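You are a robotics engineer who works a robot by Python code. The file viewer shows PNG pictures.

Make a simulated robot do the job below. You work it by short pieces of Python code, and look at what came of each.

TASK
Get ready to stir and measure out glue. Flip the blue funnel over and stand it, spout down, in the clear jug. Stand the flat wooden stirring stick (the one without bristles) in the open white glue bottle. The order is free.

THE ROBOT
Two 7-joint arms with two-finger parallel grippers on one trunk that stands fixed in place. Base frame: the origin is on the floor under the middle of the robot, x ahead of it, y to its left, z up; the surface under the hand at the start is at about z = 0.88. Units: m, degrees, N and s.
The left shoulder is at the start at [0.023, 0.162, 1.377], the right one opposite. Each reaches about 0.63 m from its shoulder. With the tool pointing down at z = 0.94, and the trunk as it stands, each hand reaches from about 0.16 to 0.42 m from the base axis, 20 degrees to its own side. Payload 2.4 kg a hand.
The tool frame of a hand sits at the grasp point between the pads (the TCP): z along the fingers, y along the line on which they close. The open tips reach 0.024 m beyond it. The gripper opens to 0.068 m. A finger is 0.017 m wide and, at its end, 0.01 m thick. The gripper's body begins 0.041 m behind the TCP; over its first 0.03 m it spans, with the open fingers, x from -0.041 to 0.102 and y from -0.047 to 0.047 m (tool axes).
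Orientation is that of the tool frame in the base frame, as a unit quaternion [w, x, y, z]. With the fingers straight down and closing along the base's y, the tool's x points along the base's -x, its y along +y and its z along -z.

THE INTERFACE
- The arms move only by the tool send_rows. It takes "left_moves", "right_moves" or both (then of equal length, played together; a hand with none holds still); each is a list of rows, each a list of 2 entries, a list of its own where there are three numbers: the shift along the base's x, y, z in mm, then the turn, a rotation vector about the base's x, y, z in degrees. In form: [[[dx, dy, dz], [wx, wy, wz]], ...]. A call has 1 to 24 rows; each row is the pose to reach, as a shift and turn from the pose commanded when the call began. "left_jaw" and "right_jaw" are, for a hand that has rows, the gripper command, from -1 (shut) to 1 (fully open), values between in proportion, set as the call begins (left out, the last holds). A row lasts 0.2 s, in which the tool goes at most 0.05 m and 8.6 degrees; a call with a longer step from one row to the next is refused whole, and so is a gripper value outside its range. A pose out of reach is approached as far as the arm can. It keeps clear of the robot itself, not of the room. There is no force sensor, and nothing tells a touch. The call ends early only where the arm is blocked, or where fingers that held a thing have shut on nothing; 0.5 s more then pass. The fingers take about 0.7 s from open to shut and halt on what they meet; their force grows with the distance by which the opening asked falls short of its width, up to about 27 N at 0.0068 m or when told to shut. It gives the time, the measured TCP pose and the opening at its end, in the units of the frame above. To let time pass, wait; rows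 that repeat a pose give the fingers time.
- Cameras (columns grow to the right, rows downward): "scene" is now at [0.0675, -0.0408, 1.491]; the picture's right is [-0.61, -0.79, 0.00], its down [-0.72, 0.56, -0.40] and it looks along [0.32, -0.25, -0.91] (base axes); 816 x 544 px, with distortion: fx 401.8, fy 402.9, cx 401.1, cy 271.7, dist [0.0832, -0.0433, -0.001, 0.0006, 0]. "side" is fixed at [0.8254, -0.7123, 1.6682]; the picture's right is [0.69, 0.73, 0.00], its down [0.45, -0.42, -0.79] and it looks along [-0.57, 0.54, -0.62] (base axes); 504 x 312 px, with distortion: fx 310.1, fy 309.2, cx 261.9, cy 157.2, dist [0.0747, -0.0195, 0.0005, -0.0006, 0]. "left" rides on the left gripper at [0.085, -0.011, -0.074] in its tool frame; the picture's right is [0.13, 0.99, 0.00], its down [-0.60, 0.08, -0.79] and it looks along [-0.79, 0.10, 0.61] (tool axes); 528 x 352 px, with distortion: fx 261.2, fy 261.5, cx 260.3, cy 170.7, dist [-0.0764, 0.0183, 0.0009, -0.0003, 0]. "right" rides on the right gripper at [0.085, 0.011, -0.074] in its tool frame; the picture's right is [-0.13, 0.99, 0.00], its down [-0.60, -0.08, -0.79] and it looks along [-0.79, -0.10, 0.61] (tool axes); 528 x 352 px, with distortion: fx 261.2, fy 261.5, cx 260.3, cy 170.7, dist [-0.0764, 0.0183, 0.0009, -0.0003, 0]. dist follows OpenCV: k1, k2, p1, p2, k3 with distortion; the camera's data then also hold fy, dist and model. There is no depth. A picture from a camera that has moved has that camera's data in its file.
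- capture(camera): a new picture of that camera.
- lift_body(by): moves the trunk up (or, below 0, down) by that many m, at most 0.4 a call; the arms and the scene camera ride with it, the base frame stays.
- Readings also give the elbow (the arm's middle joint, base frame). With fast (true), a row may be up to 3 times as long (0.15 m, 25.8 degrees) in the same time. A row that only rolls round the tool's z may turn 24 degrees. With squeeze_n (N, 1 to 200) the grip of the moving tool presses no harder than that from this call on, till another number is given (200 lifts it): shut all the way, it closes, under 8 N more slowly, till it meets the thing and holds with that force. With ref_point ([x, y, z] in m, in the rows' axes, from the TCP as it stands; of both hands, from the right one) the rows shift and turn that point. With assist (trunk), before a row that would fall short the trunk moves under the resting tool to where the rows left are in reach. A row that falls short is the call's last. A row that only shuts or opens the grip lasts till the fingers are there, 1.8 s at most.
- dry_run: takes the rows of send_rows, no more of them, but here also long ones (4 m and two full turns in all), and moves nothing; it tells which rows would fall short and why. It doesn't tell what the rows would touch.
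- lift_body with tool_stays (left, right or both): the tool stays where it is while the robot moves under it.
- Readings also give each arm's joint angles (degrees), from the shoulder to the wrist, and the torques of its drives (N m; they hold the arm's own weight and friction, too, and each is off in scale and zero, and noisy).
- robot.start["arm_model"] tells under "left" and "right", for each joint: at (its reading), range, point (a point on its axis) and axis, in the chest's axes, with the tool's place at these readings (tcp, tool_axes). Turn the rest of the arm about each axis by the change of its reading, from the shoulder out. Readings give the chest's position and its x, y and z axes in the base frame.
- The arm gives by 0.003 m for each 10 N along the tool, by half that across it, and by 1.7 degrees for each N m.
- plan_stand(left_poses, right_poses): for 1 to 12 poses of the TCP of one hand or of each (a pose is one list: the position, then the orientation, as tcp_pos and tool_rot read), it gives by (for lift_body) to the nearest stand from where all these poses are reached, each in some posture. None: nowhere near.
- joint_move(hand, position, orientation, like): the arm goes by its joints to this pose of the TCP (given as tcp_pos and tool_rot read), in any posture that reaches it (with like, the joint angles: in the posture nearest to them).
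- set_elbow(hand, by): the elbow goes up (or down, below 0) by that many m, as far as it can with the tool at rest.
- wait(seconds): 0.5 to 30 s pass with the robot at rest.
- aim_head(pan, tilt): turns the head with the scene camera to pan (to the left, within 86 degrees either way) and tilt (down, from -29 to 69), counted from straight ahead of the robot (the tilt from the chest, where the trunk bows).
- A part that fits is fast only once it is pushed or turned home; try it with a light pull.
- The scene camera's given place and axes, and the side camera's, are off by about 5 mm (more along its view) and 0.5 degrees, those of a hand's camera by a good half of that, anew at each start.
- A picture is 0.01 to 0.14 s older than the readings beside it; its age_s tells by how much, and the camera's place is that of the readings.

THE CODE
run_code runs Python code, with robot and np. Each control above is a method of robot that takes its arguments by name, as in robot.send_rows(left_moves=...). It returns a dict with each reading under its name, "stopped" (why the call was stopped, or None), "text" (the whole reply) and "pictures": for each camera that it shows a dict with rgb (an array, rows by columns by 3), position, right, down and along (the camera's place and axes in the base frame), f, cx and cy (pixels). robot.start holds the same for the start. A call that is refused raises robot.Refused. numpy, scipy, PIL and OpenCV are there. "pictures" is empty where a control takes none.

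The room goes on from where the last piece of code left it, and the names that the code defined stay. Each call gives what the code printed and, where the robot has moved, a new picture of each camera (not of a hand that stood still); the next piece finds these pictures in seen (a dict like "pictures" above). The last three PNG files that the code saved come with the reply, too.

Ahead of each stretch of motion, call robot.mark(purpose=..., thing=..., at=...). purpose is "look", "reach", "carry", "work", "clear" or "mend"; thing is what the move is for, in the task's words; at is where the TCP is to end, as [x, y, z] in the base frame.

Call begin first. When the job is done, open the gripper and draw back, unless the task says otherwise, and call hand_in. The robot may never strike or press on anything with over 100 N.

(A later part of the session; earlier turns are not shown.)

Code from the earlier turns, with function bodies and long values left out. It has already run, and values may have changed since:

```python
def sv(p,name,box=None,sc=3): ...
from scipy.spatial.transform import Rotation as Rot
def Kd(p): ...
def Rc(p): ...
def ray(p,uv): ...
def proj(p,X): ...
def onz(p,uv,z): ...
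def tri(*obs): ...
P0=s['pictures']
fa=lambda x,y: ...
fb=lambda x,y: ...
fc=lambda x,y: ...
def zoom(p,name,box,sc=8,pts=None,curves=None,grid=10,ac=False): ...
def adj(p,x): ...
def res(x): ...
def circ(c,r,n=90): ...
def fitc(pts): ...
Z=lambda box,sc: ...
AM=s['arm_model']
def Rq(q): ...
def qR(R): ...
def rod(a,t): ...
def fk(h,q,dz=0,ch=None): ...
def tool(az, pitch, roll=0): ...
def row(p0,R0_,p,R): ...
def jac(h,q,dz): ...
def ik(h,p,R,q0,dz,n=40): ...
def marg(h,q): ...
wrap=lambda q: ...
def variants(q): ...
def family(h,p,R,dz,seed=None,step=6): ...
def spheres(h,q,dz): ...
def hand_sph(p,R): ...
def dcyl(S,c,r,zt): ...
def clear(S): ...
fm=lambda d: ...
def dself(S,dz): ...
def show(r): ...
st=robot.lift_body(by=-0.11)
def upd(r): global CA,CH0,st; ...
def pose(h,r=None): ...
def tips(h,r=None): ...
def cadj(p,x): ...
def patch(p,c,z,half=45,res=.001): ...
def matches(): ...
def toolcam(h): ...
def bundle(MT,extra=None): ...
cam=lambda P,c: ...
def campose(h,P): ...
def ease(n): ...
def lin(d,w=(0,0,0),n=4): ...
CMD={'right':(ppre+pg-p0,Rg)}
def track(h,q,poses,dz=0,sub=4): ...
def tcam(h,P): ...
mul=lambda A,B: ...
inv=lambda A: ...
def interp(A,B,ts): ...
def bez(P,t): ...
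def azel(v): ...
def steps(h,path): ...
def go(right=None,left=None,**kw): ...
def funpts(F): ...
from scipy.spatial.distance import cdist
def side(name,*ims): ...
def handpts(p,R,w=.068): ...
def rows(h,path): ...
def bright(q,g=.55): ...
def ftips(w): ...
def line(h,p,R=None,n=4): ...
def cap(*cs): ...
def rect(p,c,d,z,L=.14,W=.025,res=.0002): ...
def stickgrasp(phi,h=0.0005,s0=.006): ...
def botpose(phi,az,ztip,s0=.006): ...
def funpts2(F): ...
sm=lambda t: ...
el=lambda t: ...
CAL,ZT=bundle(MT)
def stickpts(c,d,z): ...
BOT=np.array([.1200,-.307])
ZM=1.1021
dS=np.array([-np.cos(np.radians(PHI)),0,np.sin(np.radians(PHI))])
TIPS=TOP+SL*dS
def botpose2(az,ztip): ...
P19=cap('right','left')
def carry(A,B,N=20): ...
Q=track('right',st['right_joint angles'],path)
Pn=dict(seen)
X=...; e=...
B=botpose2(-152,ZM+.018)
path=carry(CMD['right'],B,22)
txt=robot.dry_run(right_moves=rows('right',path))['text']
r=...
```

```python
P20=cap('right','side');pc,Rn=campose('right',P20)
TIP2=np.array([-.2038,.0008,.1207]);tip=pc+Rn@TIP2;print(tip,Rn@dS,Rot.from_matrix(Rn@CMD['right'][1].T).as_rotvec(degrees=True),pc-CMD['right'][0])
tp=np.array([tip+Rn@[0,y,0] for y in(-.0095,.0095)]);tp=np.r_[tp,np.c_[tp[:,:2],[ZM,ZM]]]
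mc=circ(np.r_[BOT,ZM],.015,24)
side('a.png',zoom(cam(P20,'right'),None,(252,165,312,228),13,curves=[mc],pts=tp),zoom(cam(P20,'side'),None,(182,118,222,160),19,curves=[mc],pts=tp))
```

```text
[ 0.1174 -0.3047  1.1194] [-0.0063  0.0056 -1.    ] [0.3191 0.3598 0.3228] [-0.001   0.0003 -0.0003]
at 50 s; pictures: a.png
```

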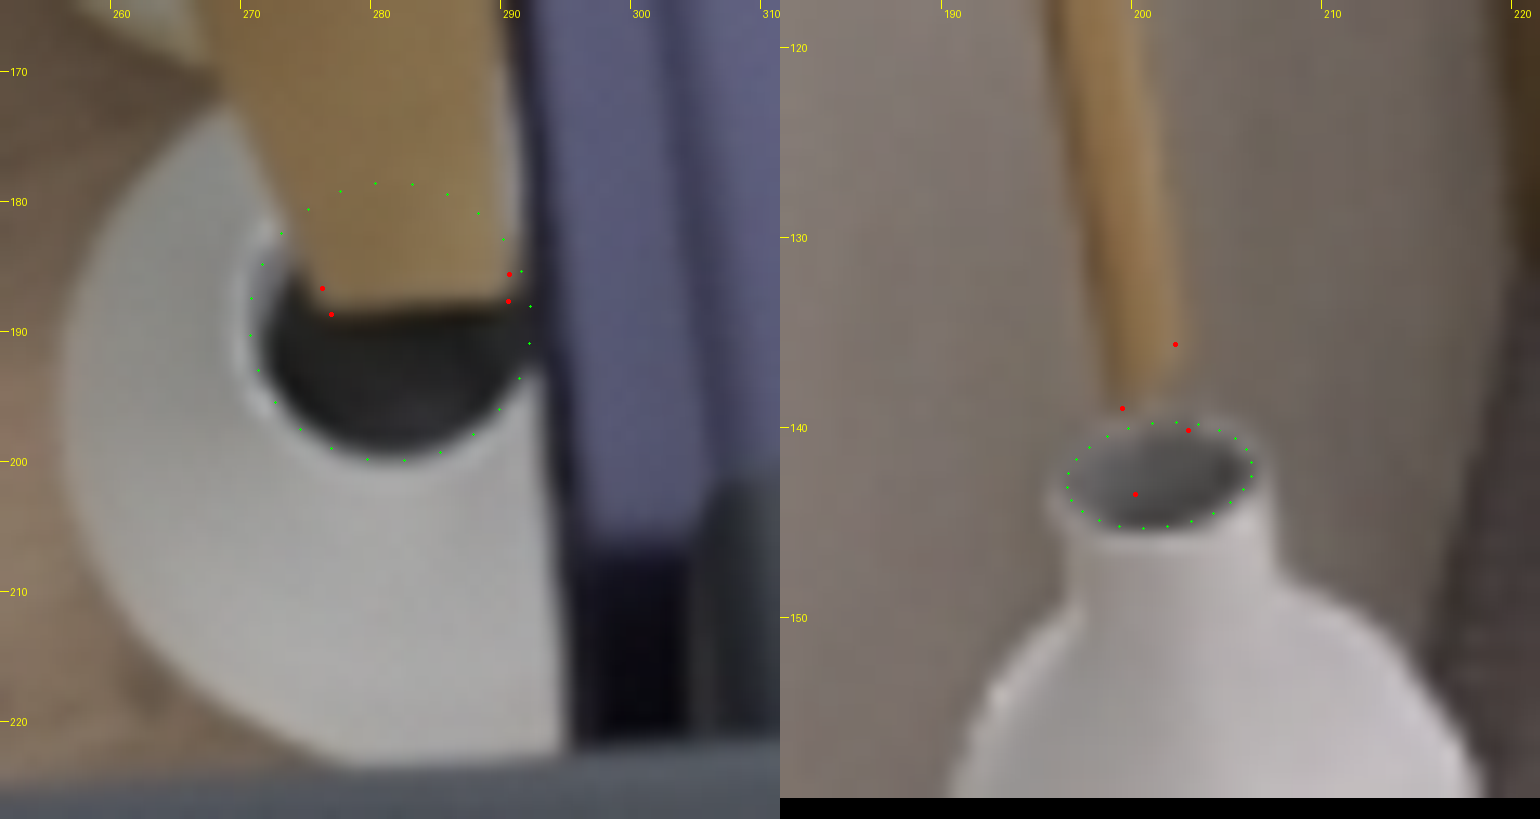

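```python
A=CMD['right'];TIPS=TIP2
Rv=Rot.from_rotvec(np.radians([-.2,-.22,0])).as_matrix()@A[1]
t0_=A[0]+A[1]@TIPS;tc=t0_+[.0021,-.0018,0]
path=[(tc-[0,0,d]-Rv@TIPS,Rv) for d in(.004,.011,.021,.034,.048,.06,.068)]
txt=robot.dry_run(right_moves=rows('right',path))['text'];print(txt)
robot.mark(purpose='carry',thing='flat wooden stirring stick',at=botpose2(-152,ZT+.008)[0].tolist())
r=go(right=path)
P21=cap('right','side');pc,Rn=campose('right',P21);tip=pc+Rn@TIPS;d=Rn@dS;print(tip,d,tip+d*(ZM-tip[2])/d[2])
side('a.png',zoom(cam(P21,'right'),None,(245,150,315,220),11,curves=[mc]),zoom(cam(P21,'side'),None,(182,118,222,160),18,curves=[mc]))
```

```text
every row is in reach
right tcp [ 0.1417 -0.2964  1.2867] err [-0.2  0.6 -0.7] 0.64 w 0.0189 q [76.7, 53.3, -127.5, 101.0, 96.5, -104.8, 22.7] elbow [0.171, -0.3395, 1.5208] tq [6.15, 0.98, 1.76, 0.92, 0.27, -0.6, -0.04]
t 51.3 stopped None {}
[ 0.1199 -0.3076  1.0513] [-0.0024  0.0007 -1.    ] [ 0.12   -0.3076  1.1021]
at 51 s; pictures: scene, right, side, a.png
```

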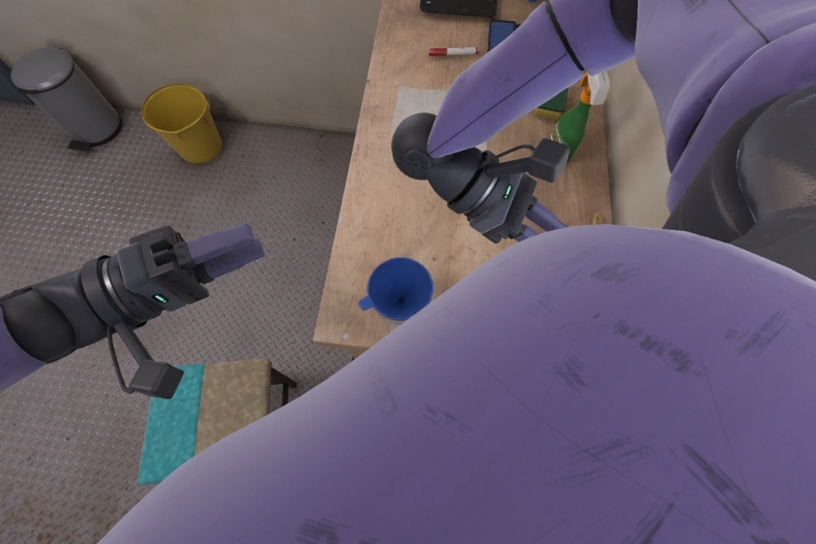

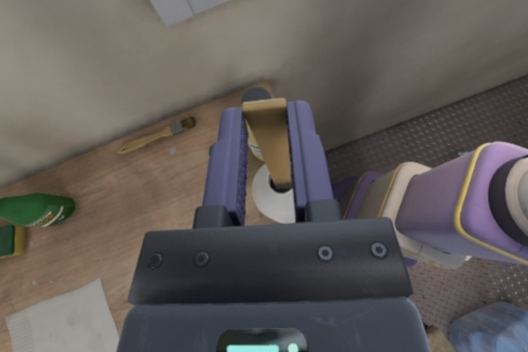

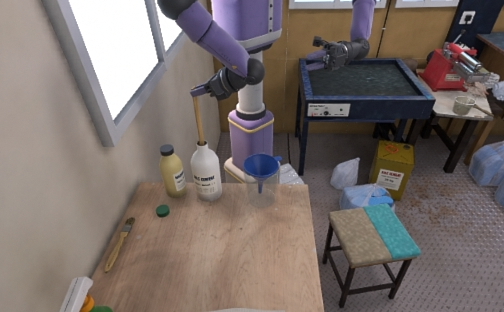

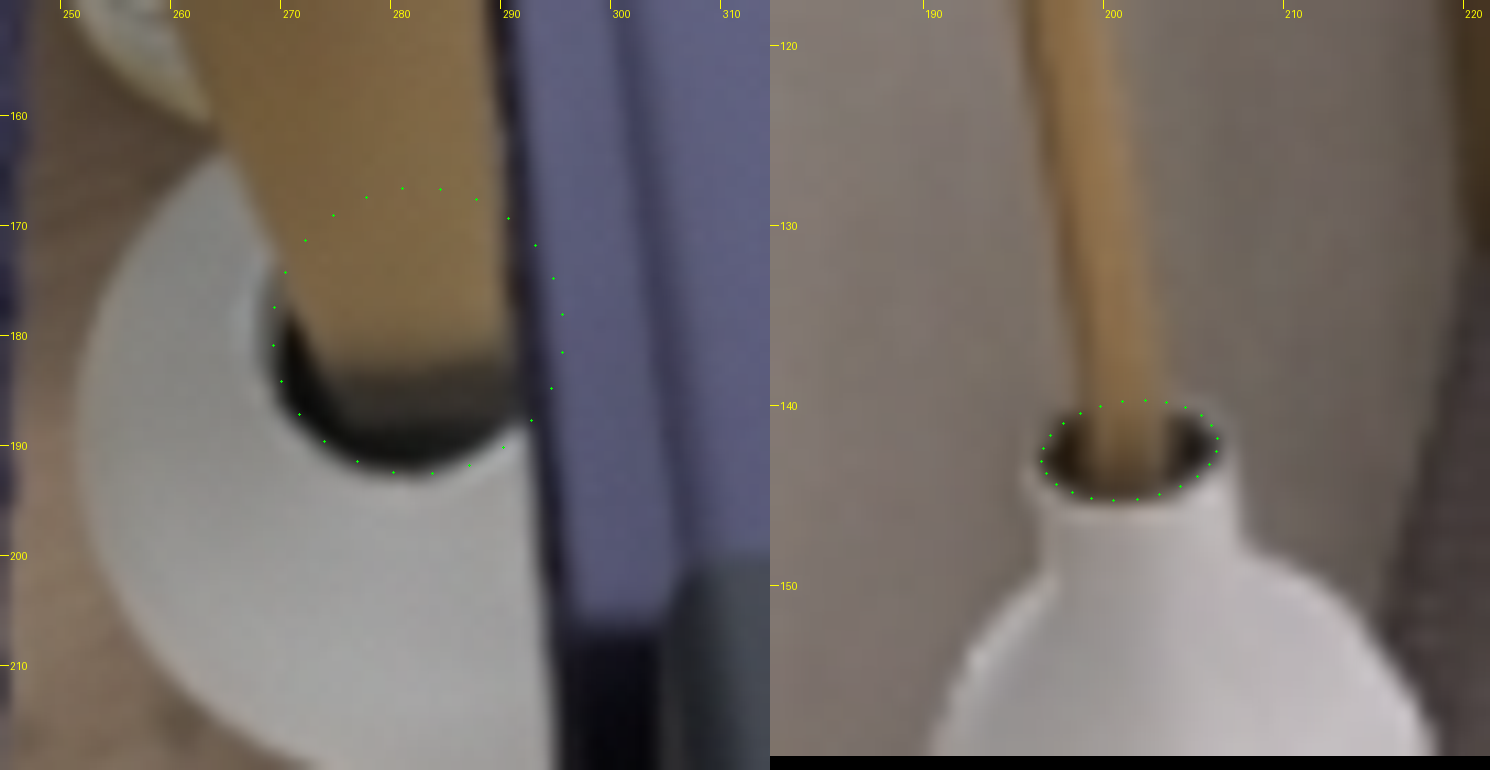

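```python
A=CMD['right'];ds=[.009,.024,.043,.063,.083,.103,.121,.136,.147,.155,.160,.163]
path=[(A[0]-[0,0,d],A[1]) for d in ds]
txt=robot.dry_run(right_moves=rows('right',path))['text'];print(txt)
if txt.startswith('every'):
    robot.mark(purpose='carry',thing='flat wooden stirring stick',at=path[-1][0].tolist())
    r=go(right=path)
P22=cap('right','side');pc,Rn=campose('right',P22);tip=pc+Rn@TIPS;d=Rn@dS;print(tip,d,tip+d*(ZM-tip[2])/d[2],(pc+Rn@[-.0085,0,.024])[2]-ZM)
side('a.png',zoom(cam(P22,'right'),None,(205,75,335,205),6,curves=[mc]),zoom(cam(P22,'side'),None,(182,118,222,160),18,curves=[mc]))
```

```text
every row is in reach
right tcp [ 0.1406 -0.2951  1.1246] err [-1.3  1.9  0.2] 0.47 w 0.0189 q [41.9, 21.5, -121.7, 33.2, 93.8, -90.4, -4.6] elbow [0.1659, -0.2276, 1.3933] tq [5.5, 1.56, 0.19, -0.92, 0.1, -0.77, -0.07]
t 54.6 stopped None {}
[ 0.1199 -0.3083  0.8897] [-0.0017 -0.0053 -1.    ] [ 0.1203 -0.3071  1.1021] 0.0054866534004724965
at 55 s; pictures: scene, right, side, a.png
```

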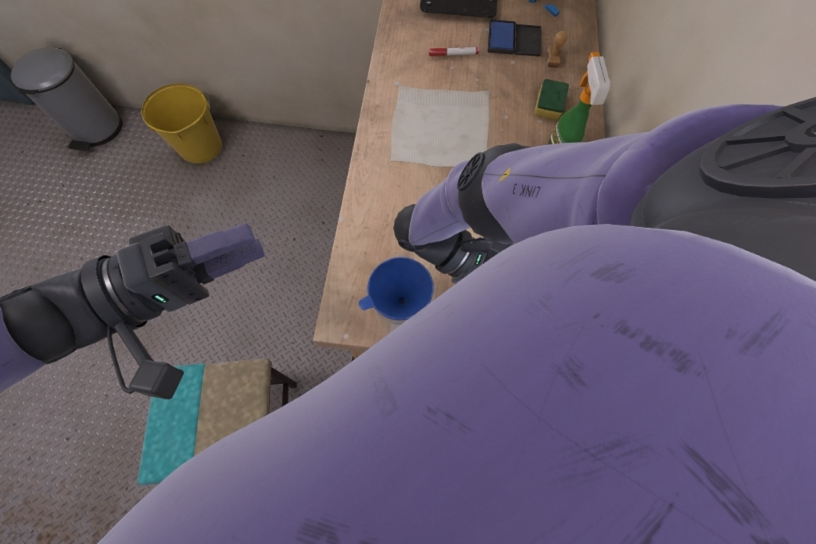

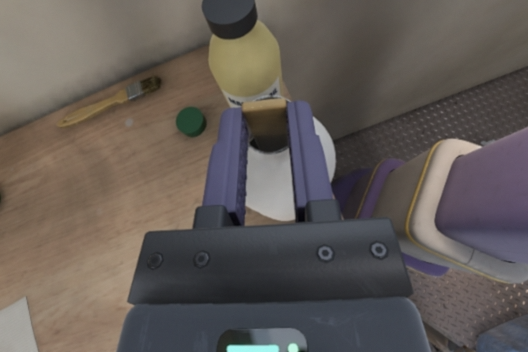

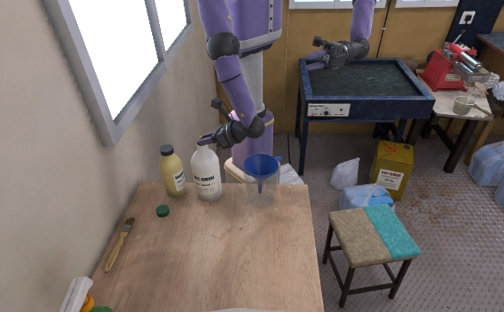

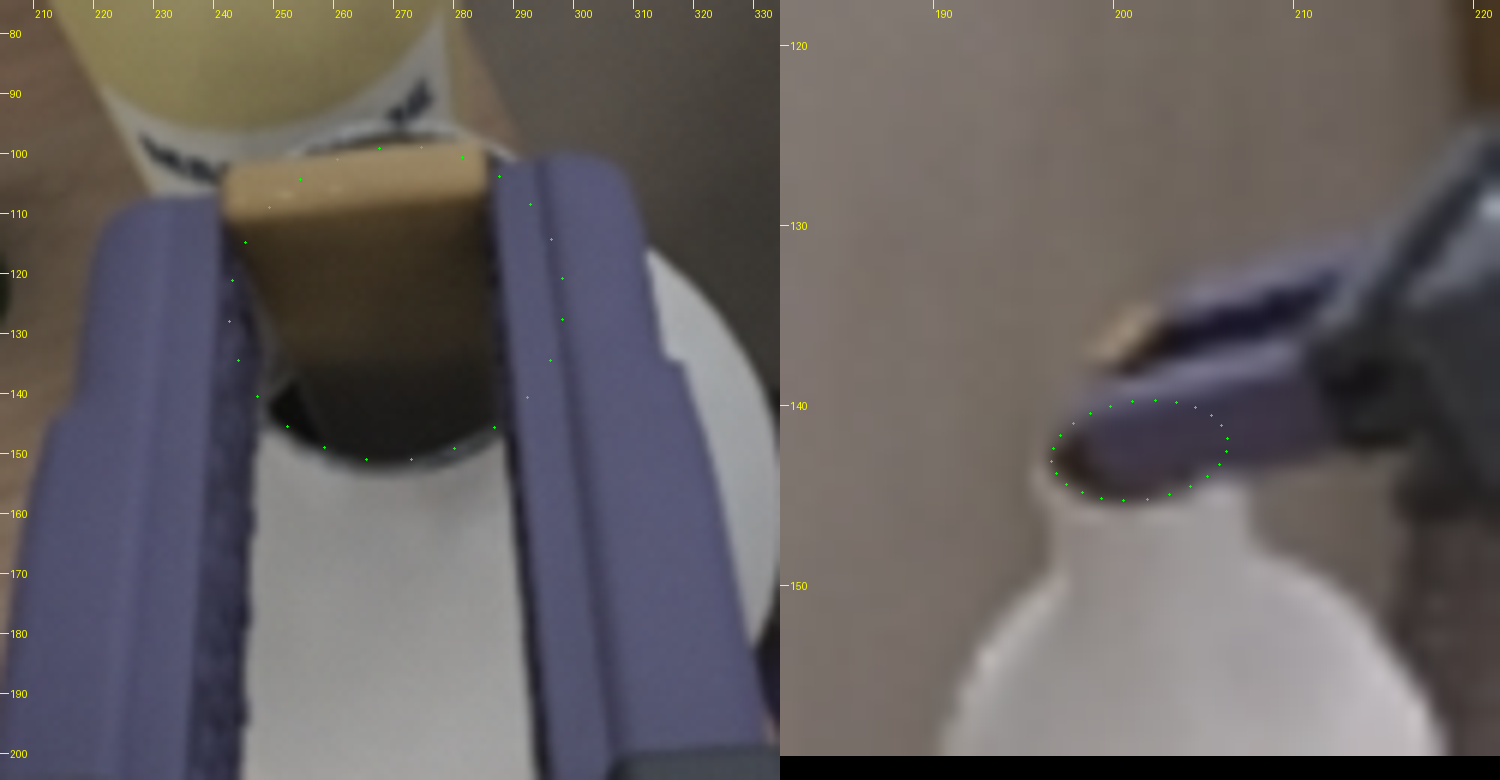

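```python
A=CMD['right'];pb=A[0]-.075*A[1][:,2]+[0,0,.06];path=line('right',pb,n=7)
txt=robot.dry_run(right_moves=rows('right',path))['text'];print(txt)
robot.mark(purpose='clear',thing='flat wooden stirring stick',at=pb.tolist())
r=go(right=[A],right_jaw=1)
if txt.startswith('every') and r['right_grip_width']>.04: r=go(right=path,left=[CMD['left']]*len(path),left_jaw=1)
```

```text
every row is in reach
right tcp [ 0.1418 -0.2963  1.1229] err [-0.1  0.7 -1.5] 0.43 w 0.0677 q [41.7, 21.0, -121.6, 32.1, 93.9, -90.7, -5.3] elbow [0.1637, -0.2255, 1.3905] tq [5.65, 1.81, 0.07, -0.52, -0.03, -0.67, -0.02]
t 55.6 stopped None {}
right tcp [ 0.2009 -0.2637  1.2163] err [-0.9  1.2  0.1] 0.48 w 0.0677 q [62.2, 30.5, -120.8, 62.6, 97.2, -104.0, 9.0] elbow [0.2046, -0.2648, 1.4591] tq [6.9, 0.75, 1.27, -0.1, 0.19, -0.69, -0.04]
left tcp [ 0.3033 -0.0165  1.3363] err [-0.9  0.6 -0.9] 0.18 w 0.0674 q [69.6, 31.8, -117.5, 78.3, -161.4, -58.1, -49.5] elbow [0.2159, 0.2683, 1.4836] tq [8.34, 0.06, 4.36, 1.43, 0.41, -0.49, -0.02]
t 58.1 stopped None {}
at 58 s; pictures: scene, right, left, side
```

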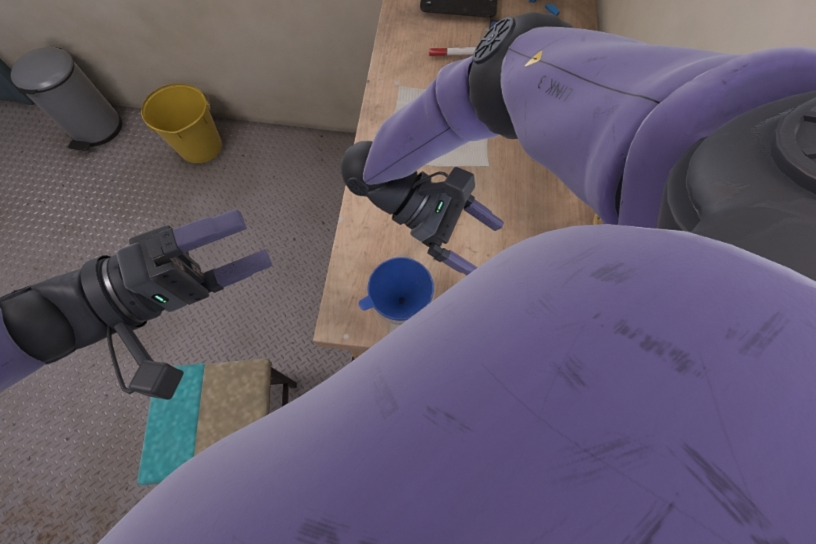

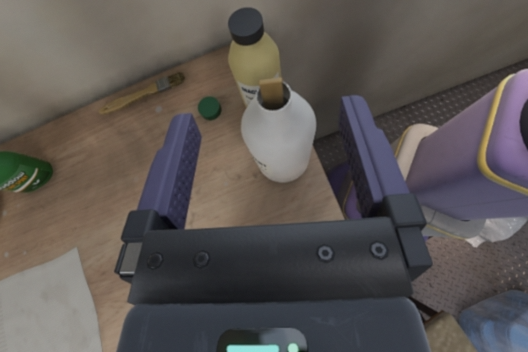

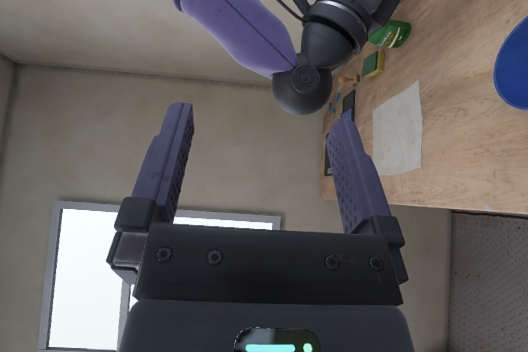

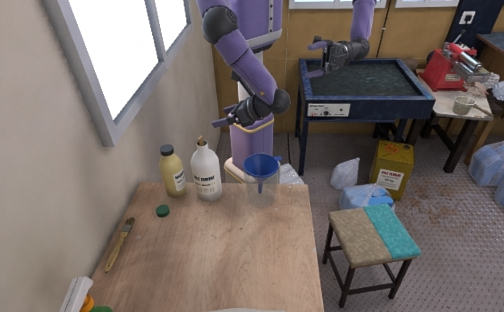

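```python
PE=cap('right','side')
side('a.png',zoom(P0['side'],None,(55,125,335,312),3,grid=0),zoom(PE['side'],None,(55,125,335,312),3,grid=0))
side('b.png',zoom(PE['right'],None,(225,55,335,190),5,grid=0),zoom(PE['side'],None,(180,125,295,215),7.5,grid=0))
print('stick top',tri((cam(PE,'right'),(270.5,80.5)),(cam(PE,'side'),(200,137.5))),'mouth',ZM)
```

```text
stick top (array([ 0.1182, -0.3088,  1.1213]), [np.float64(0.4), np.float64(0.4)]) mouth 1.1021
at 58 s; pictures: a.png, b.png
```

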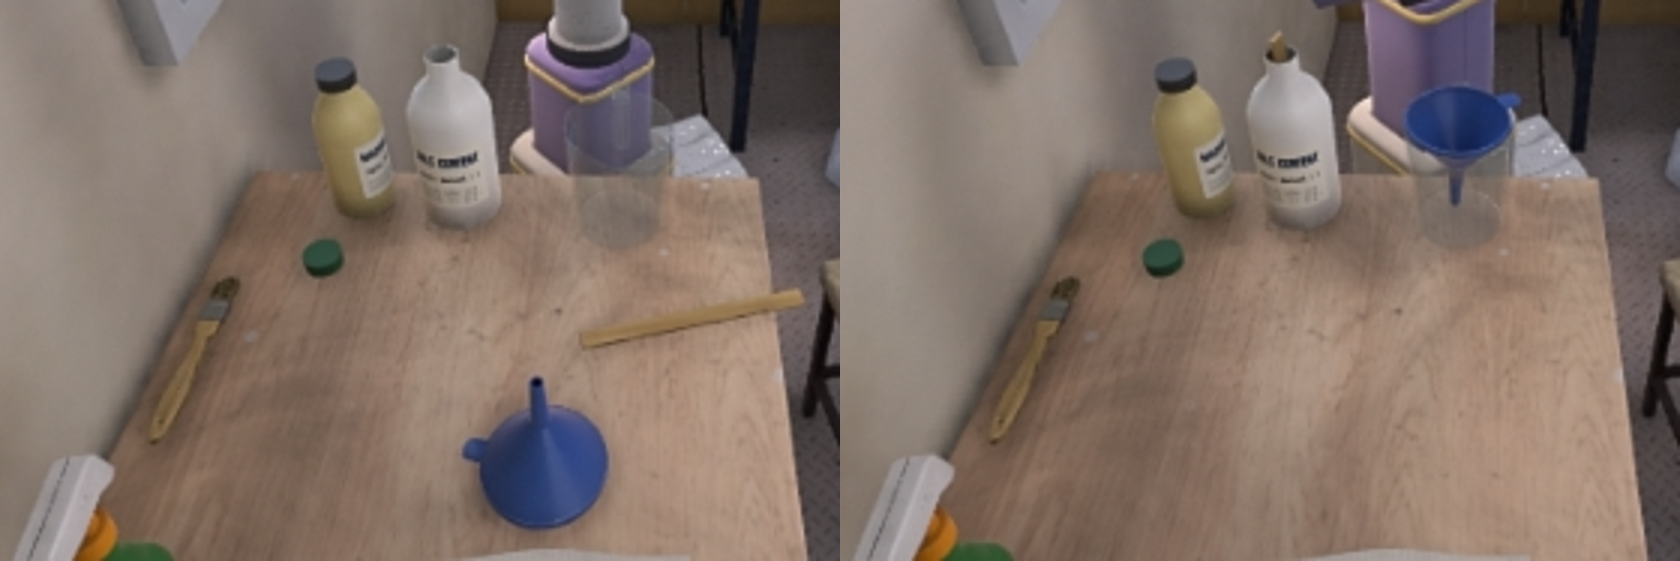

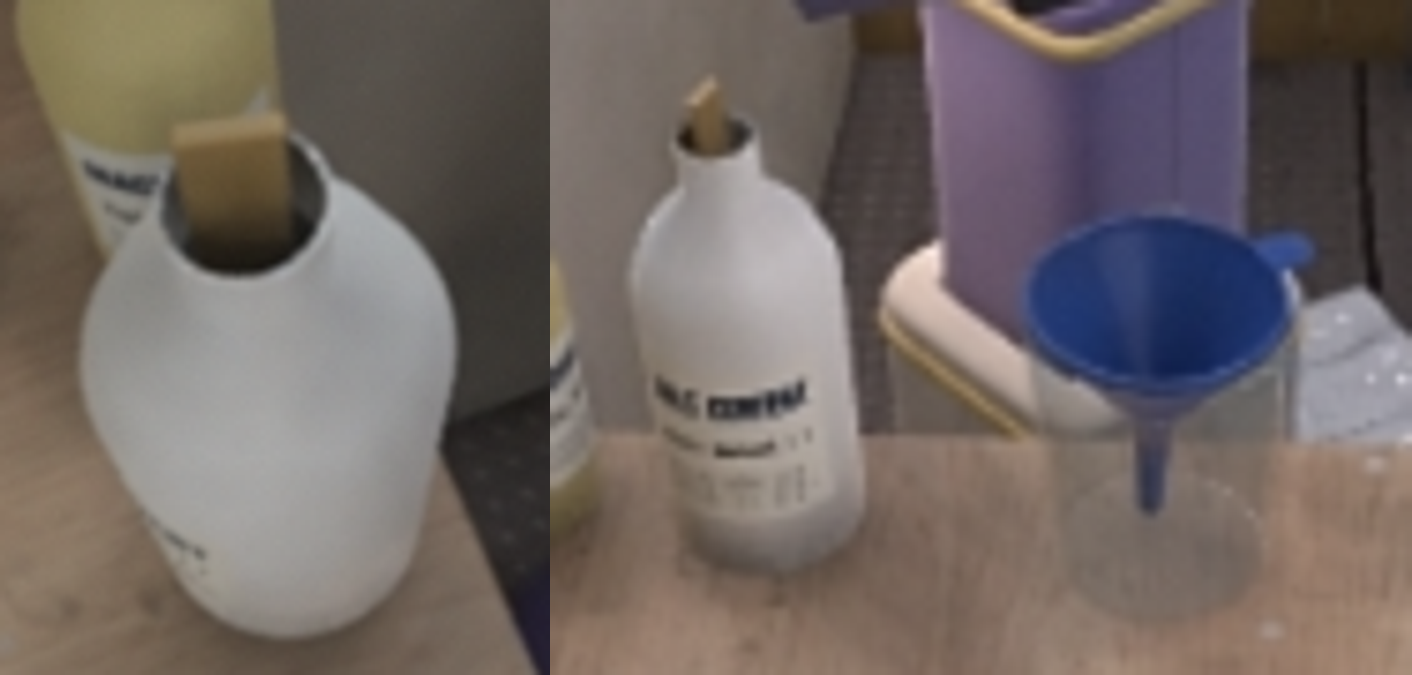

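Request:
hand_in()

```text
Handed in.
```

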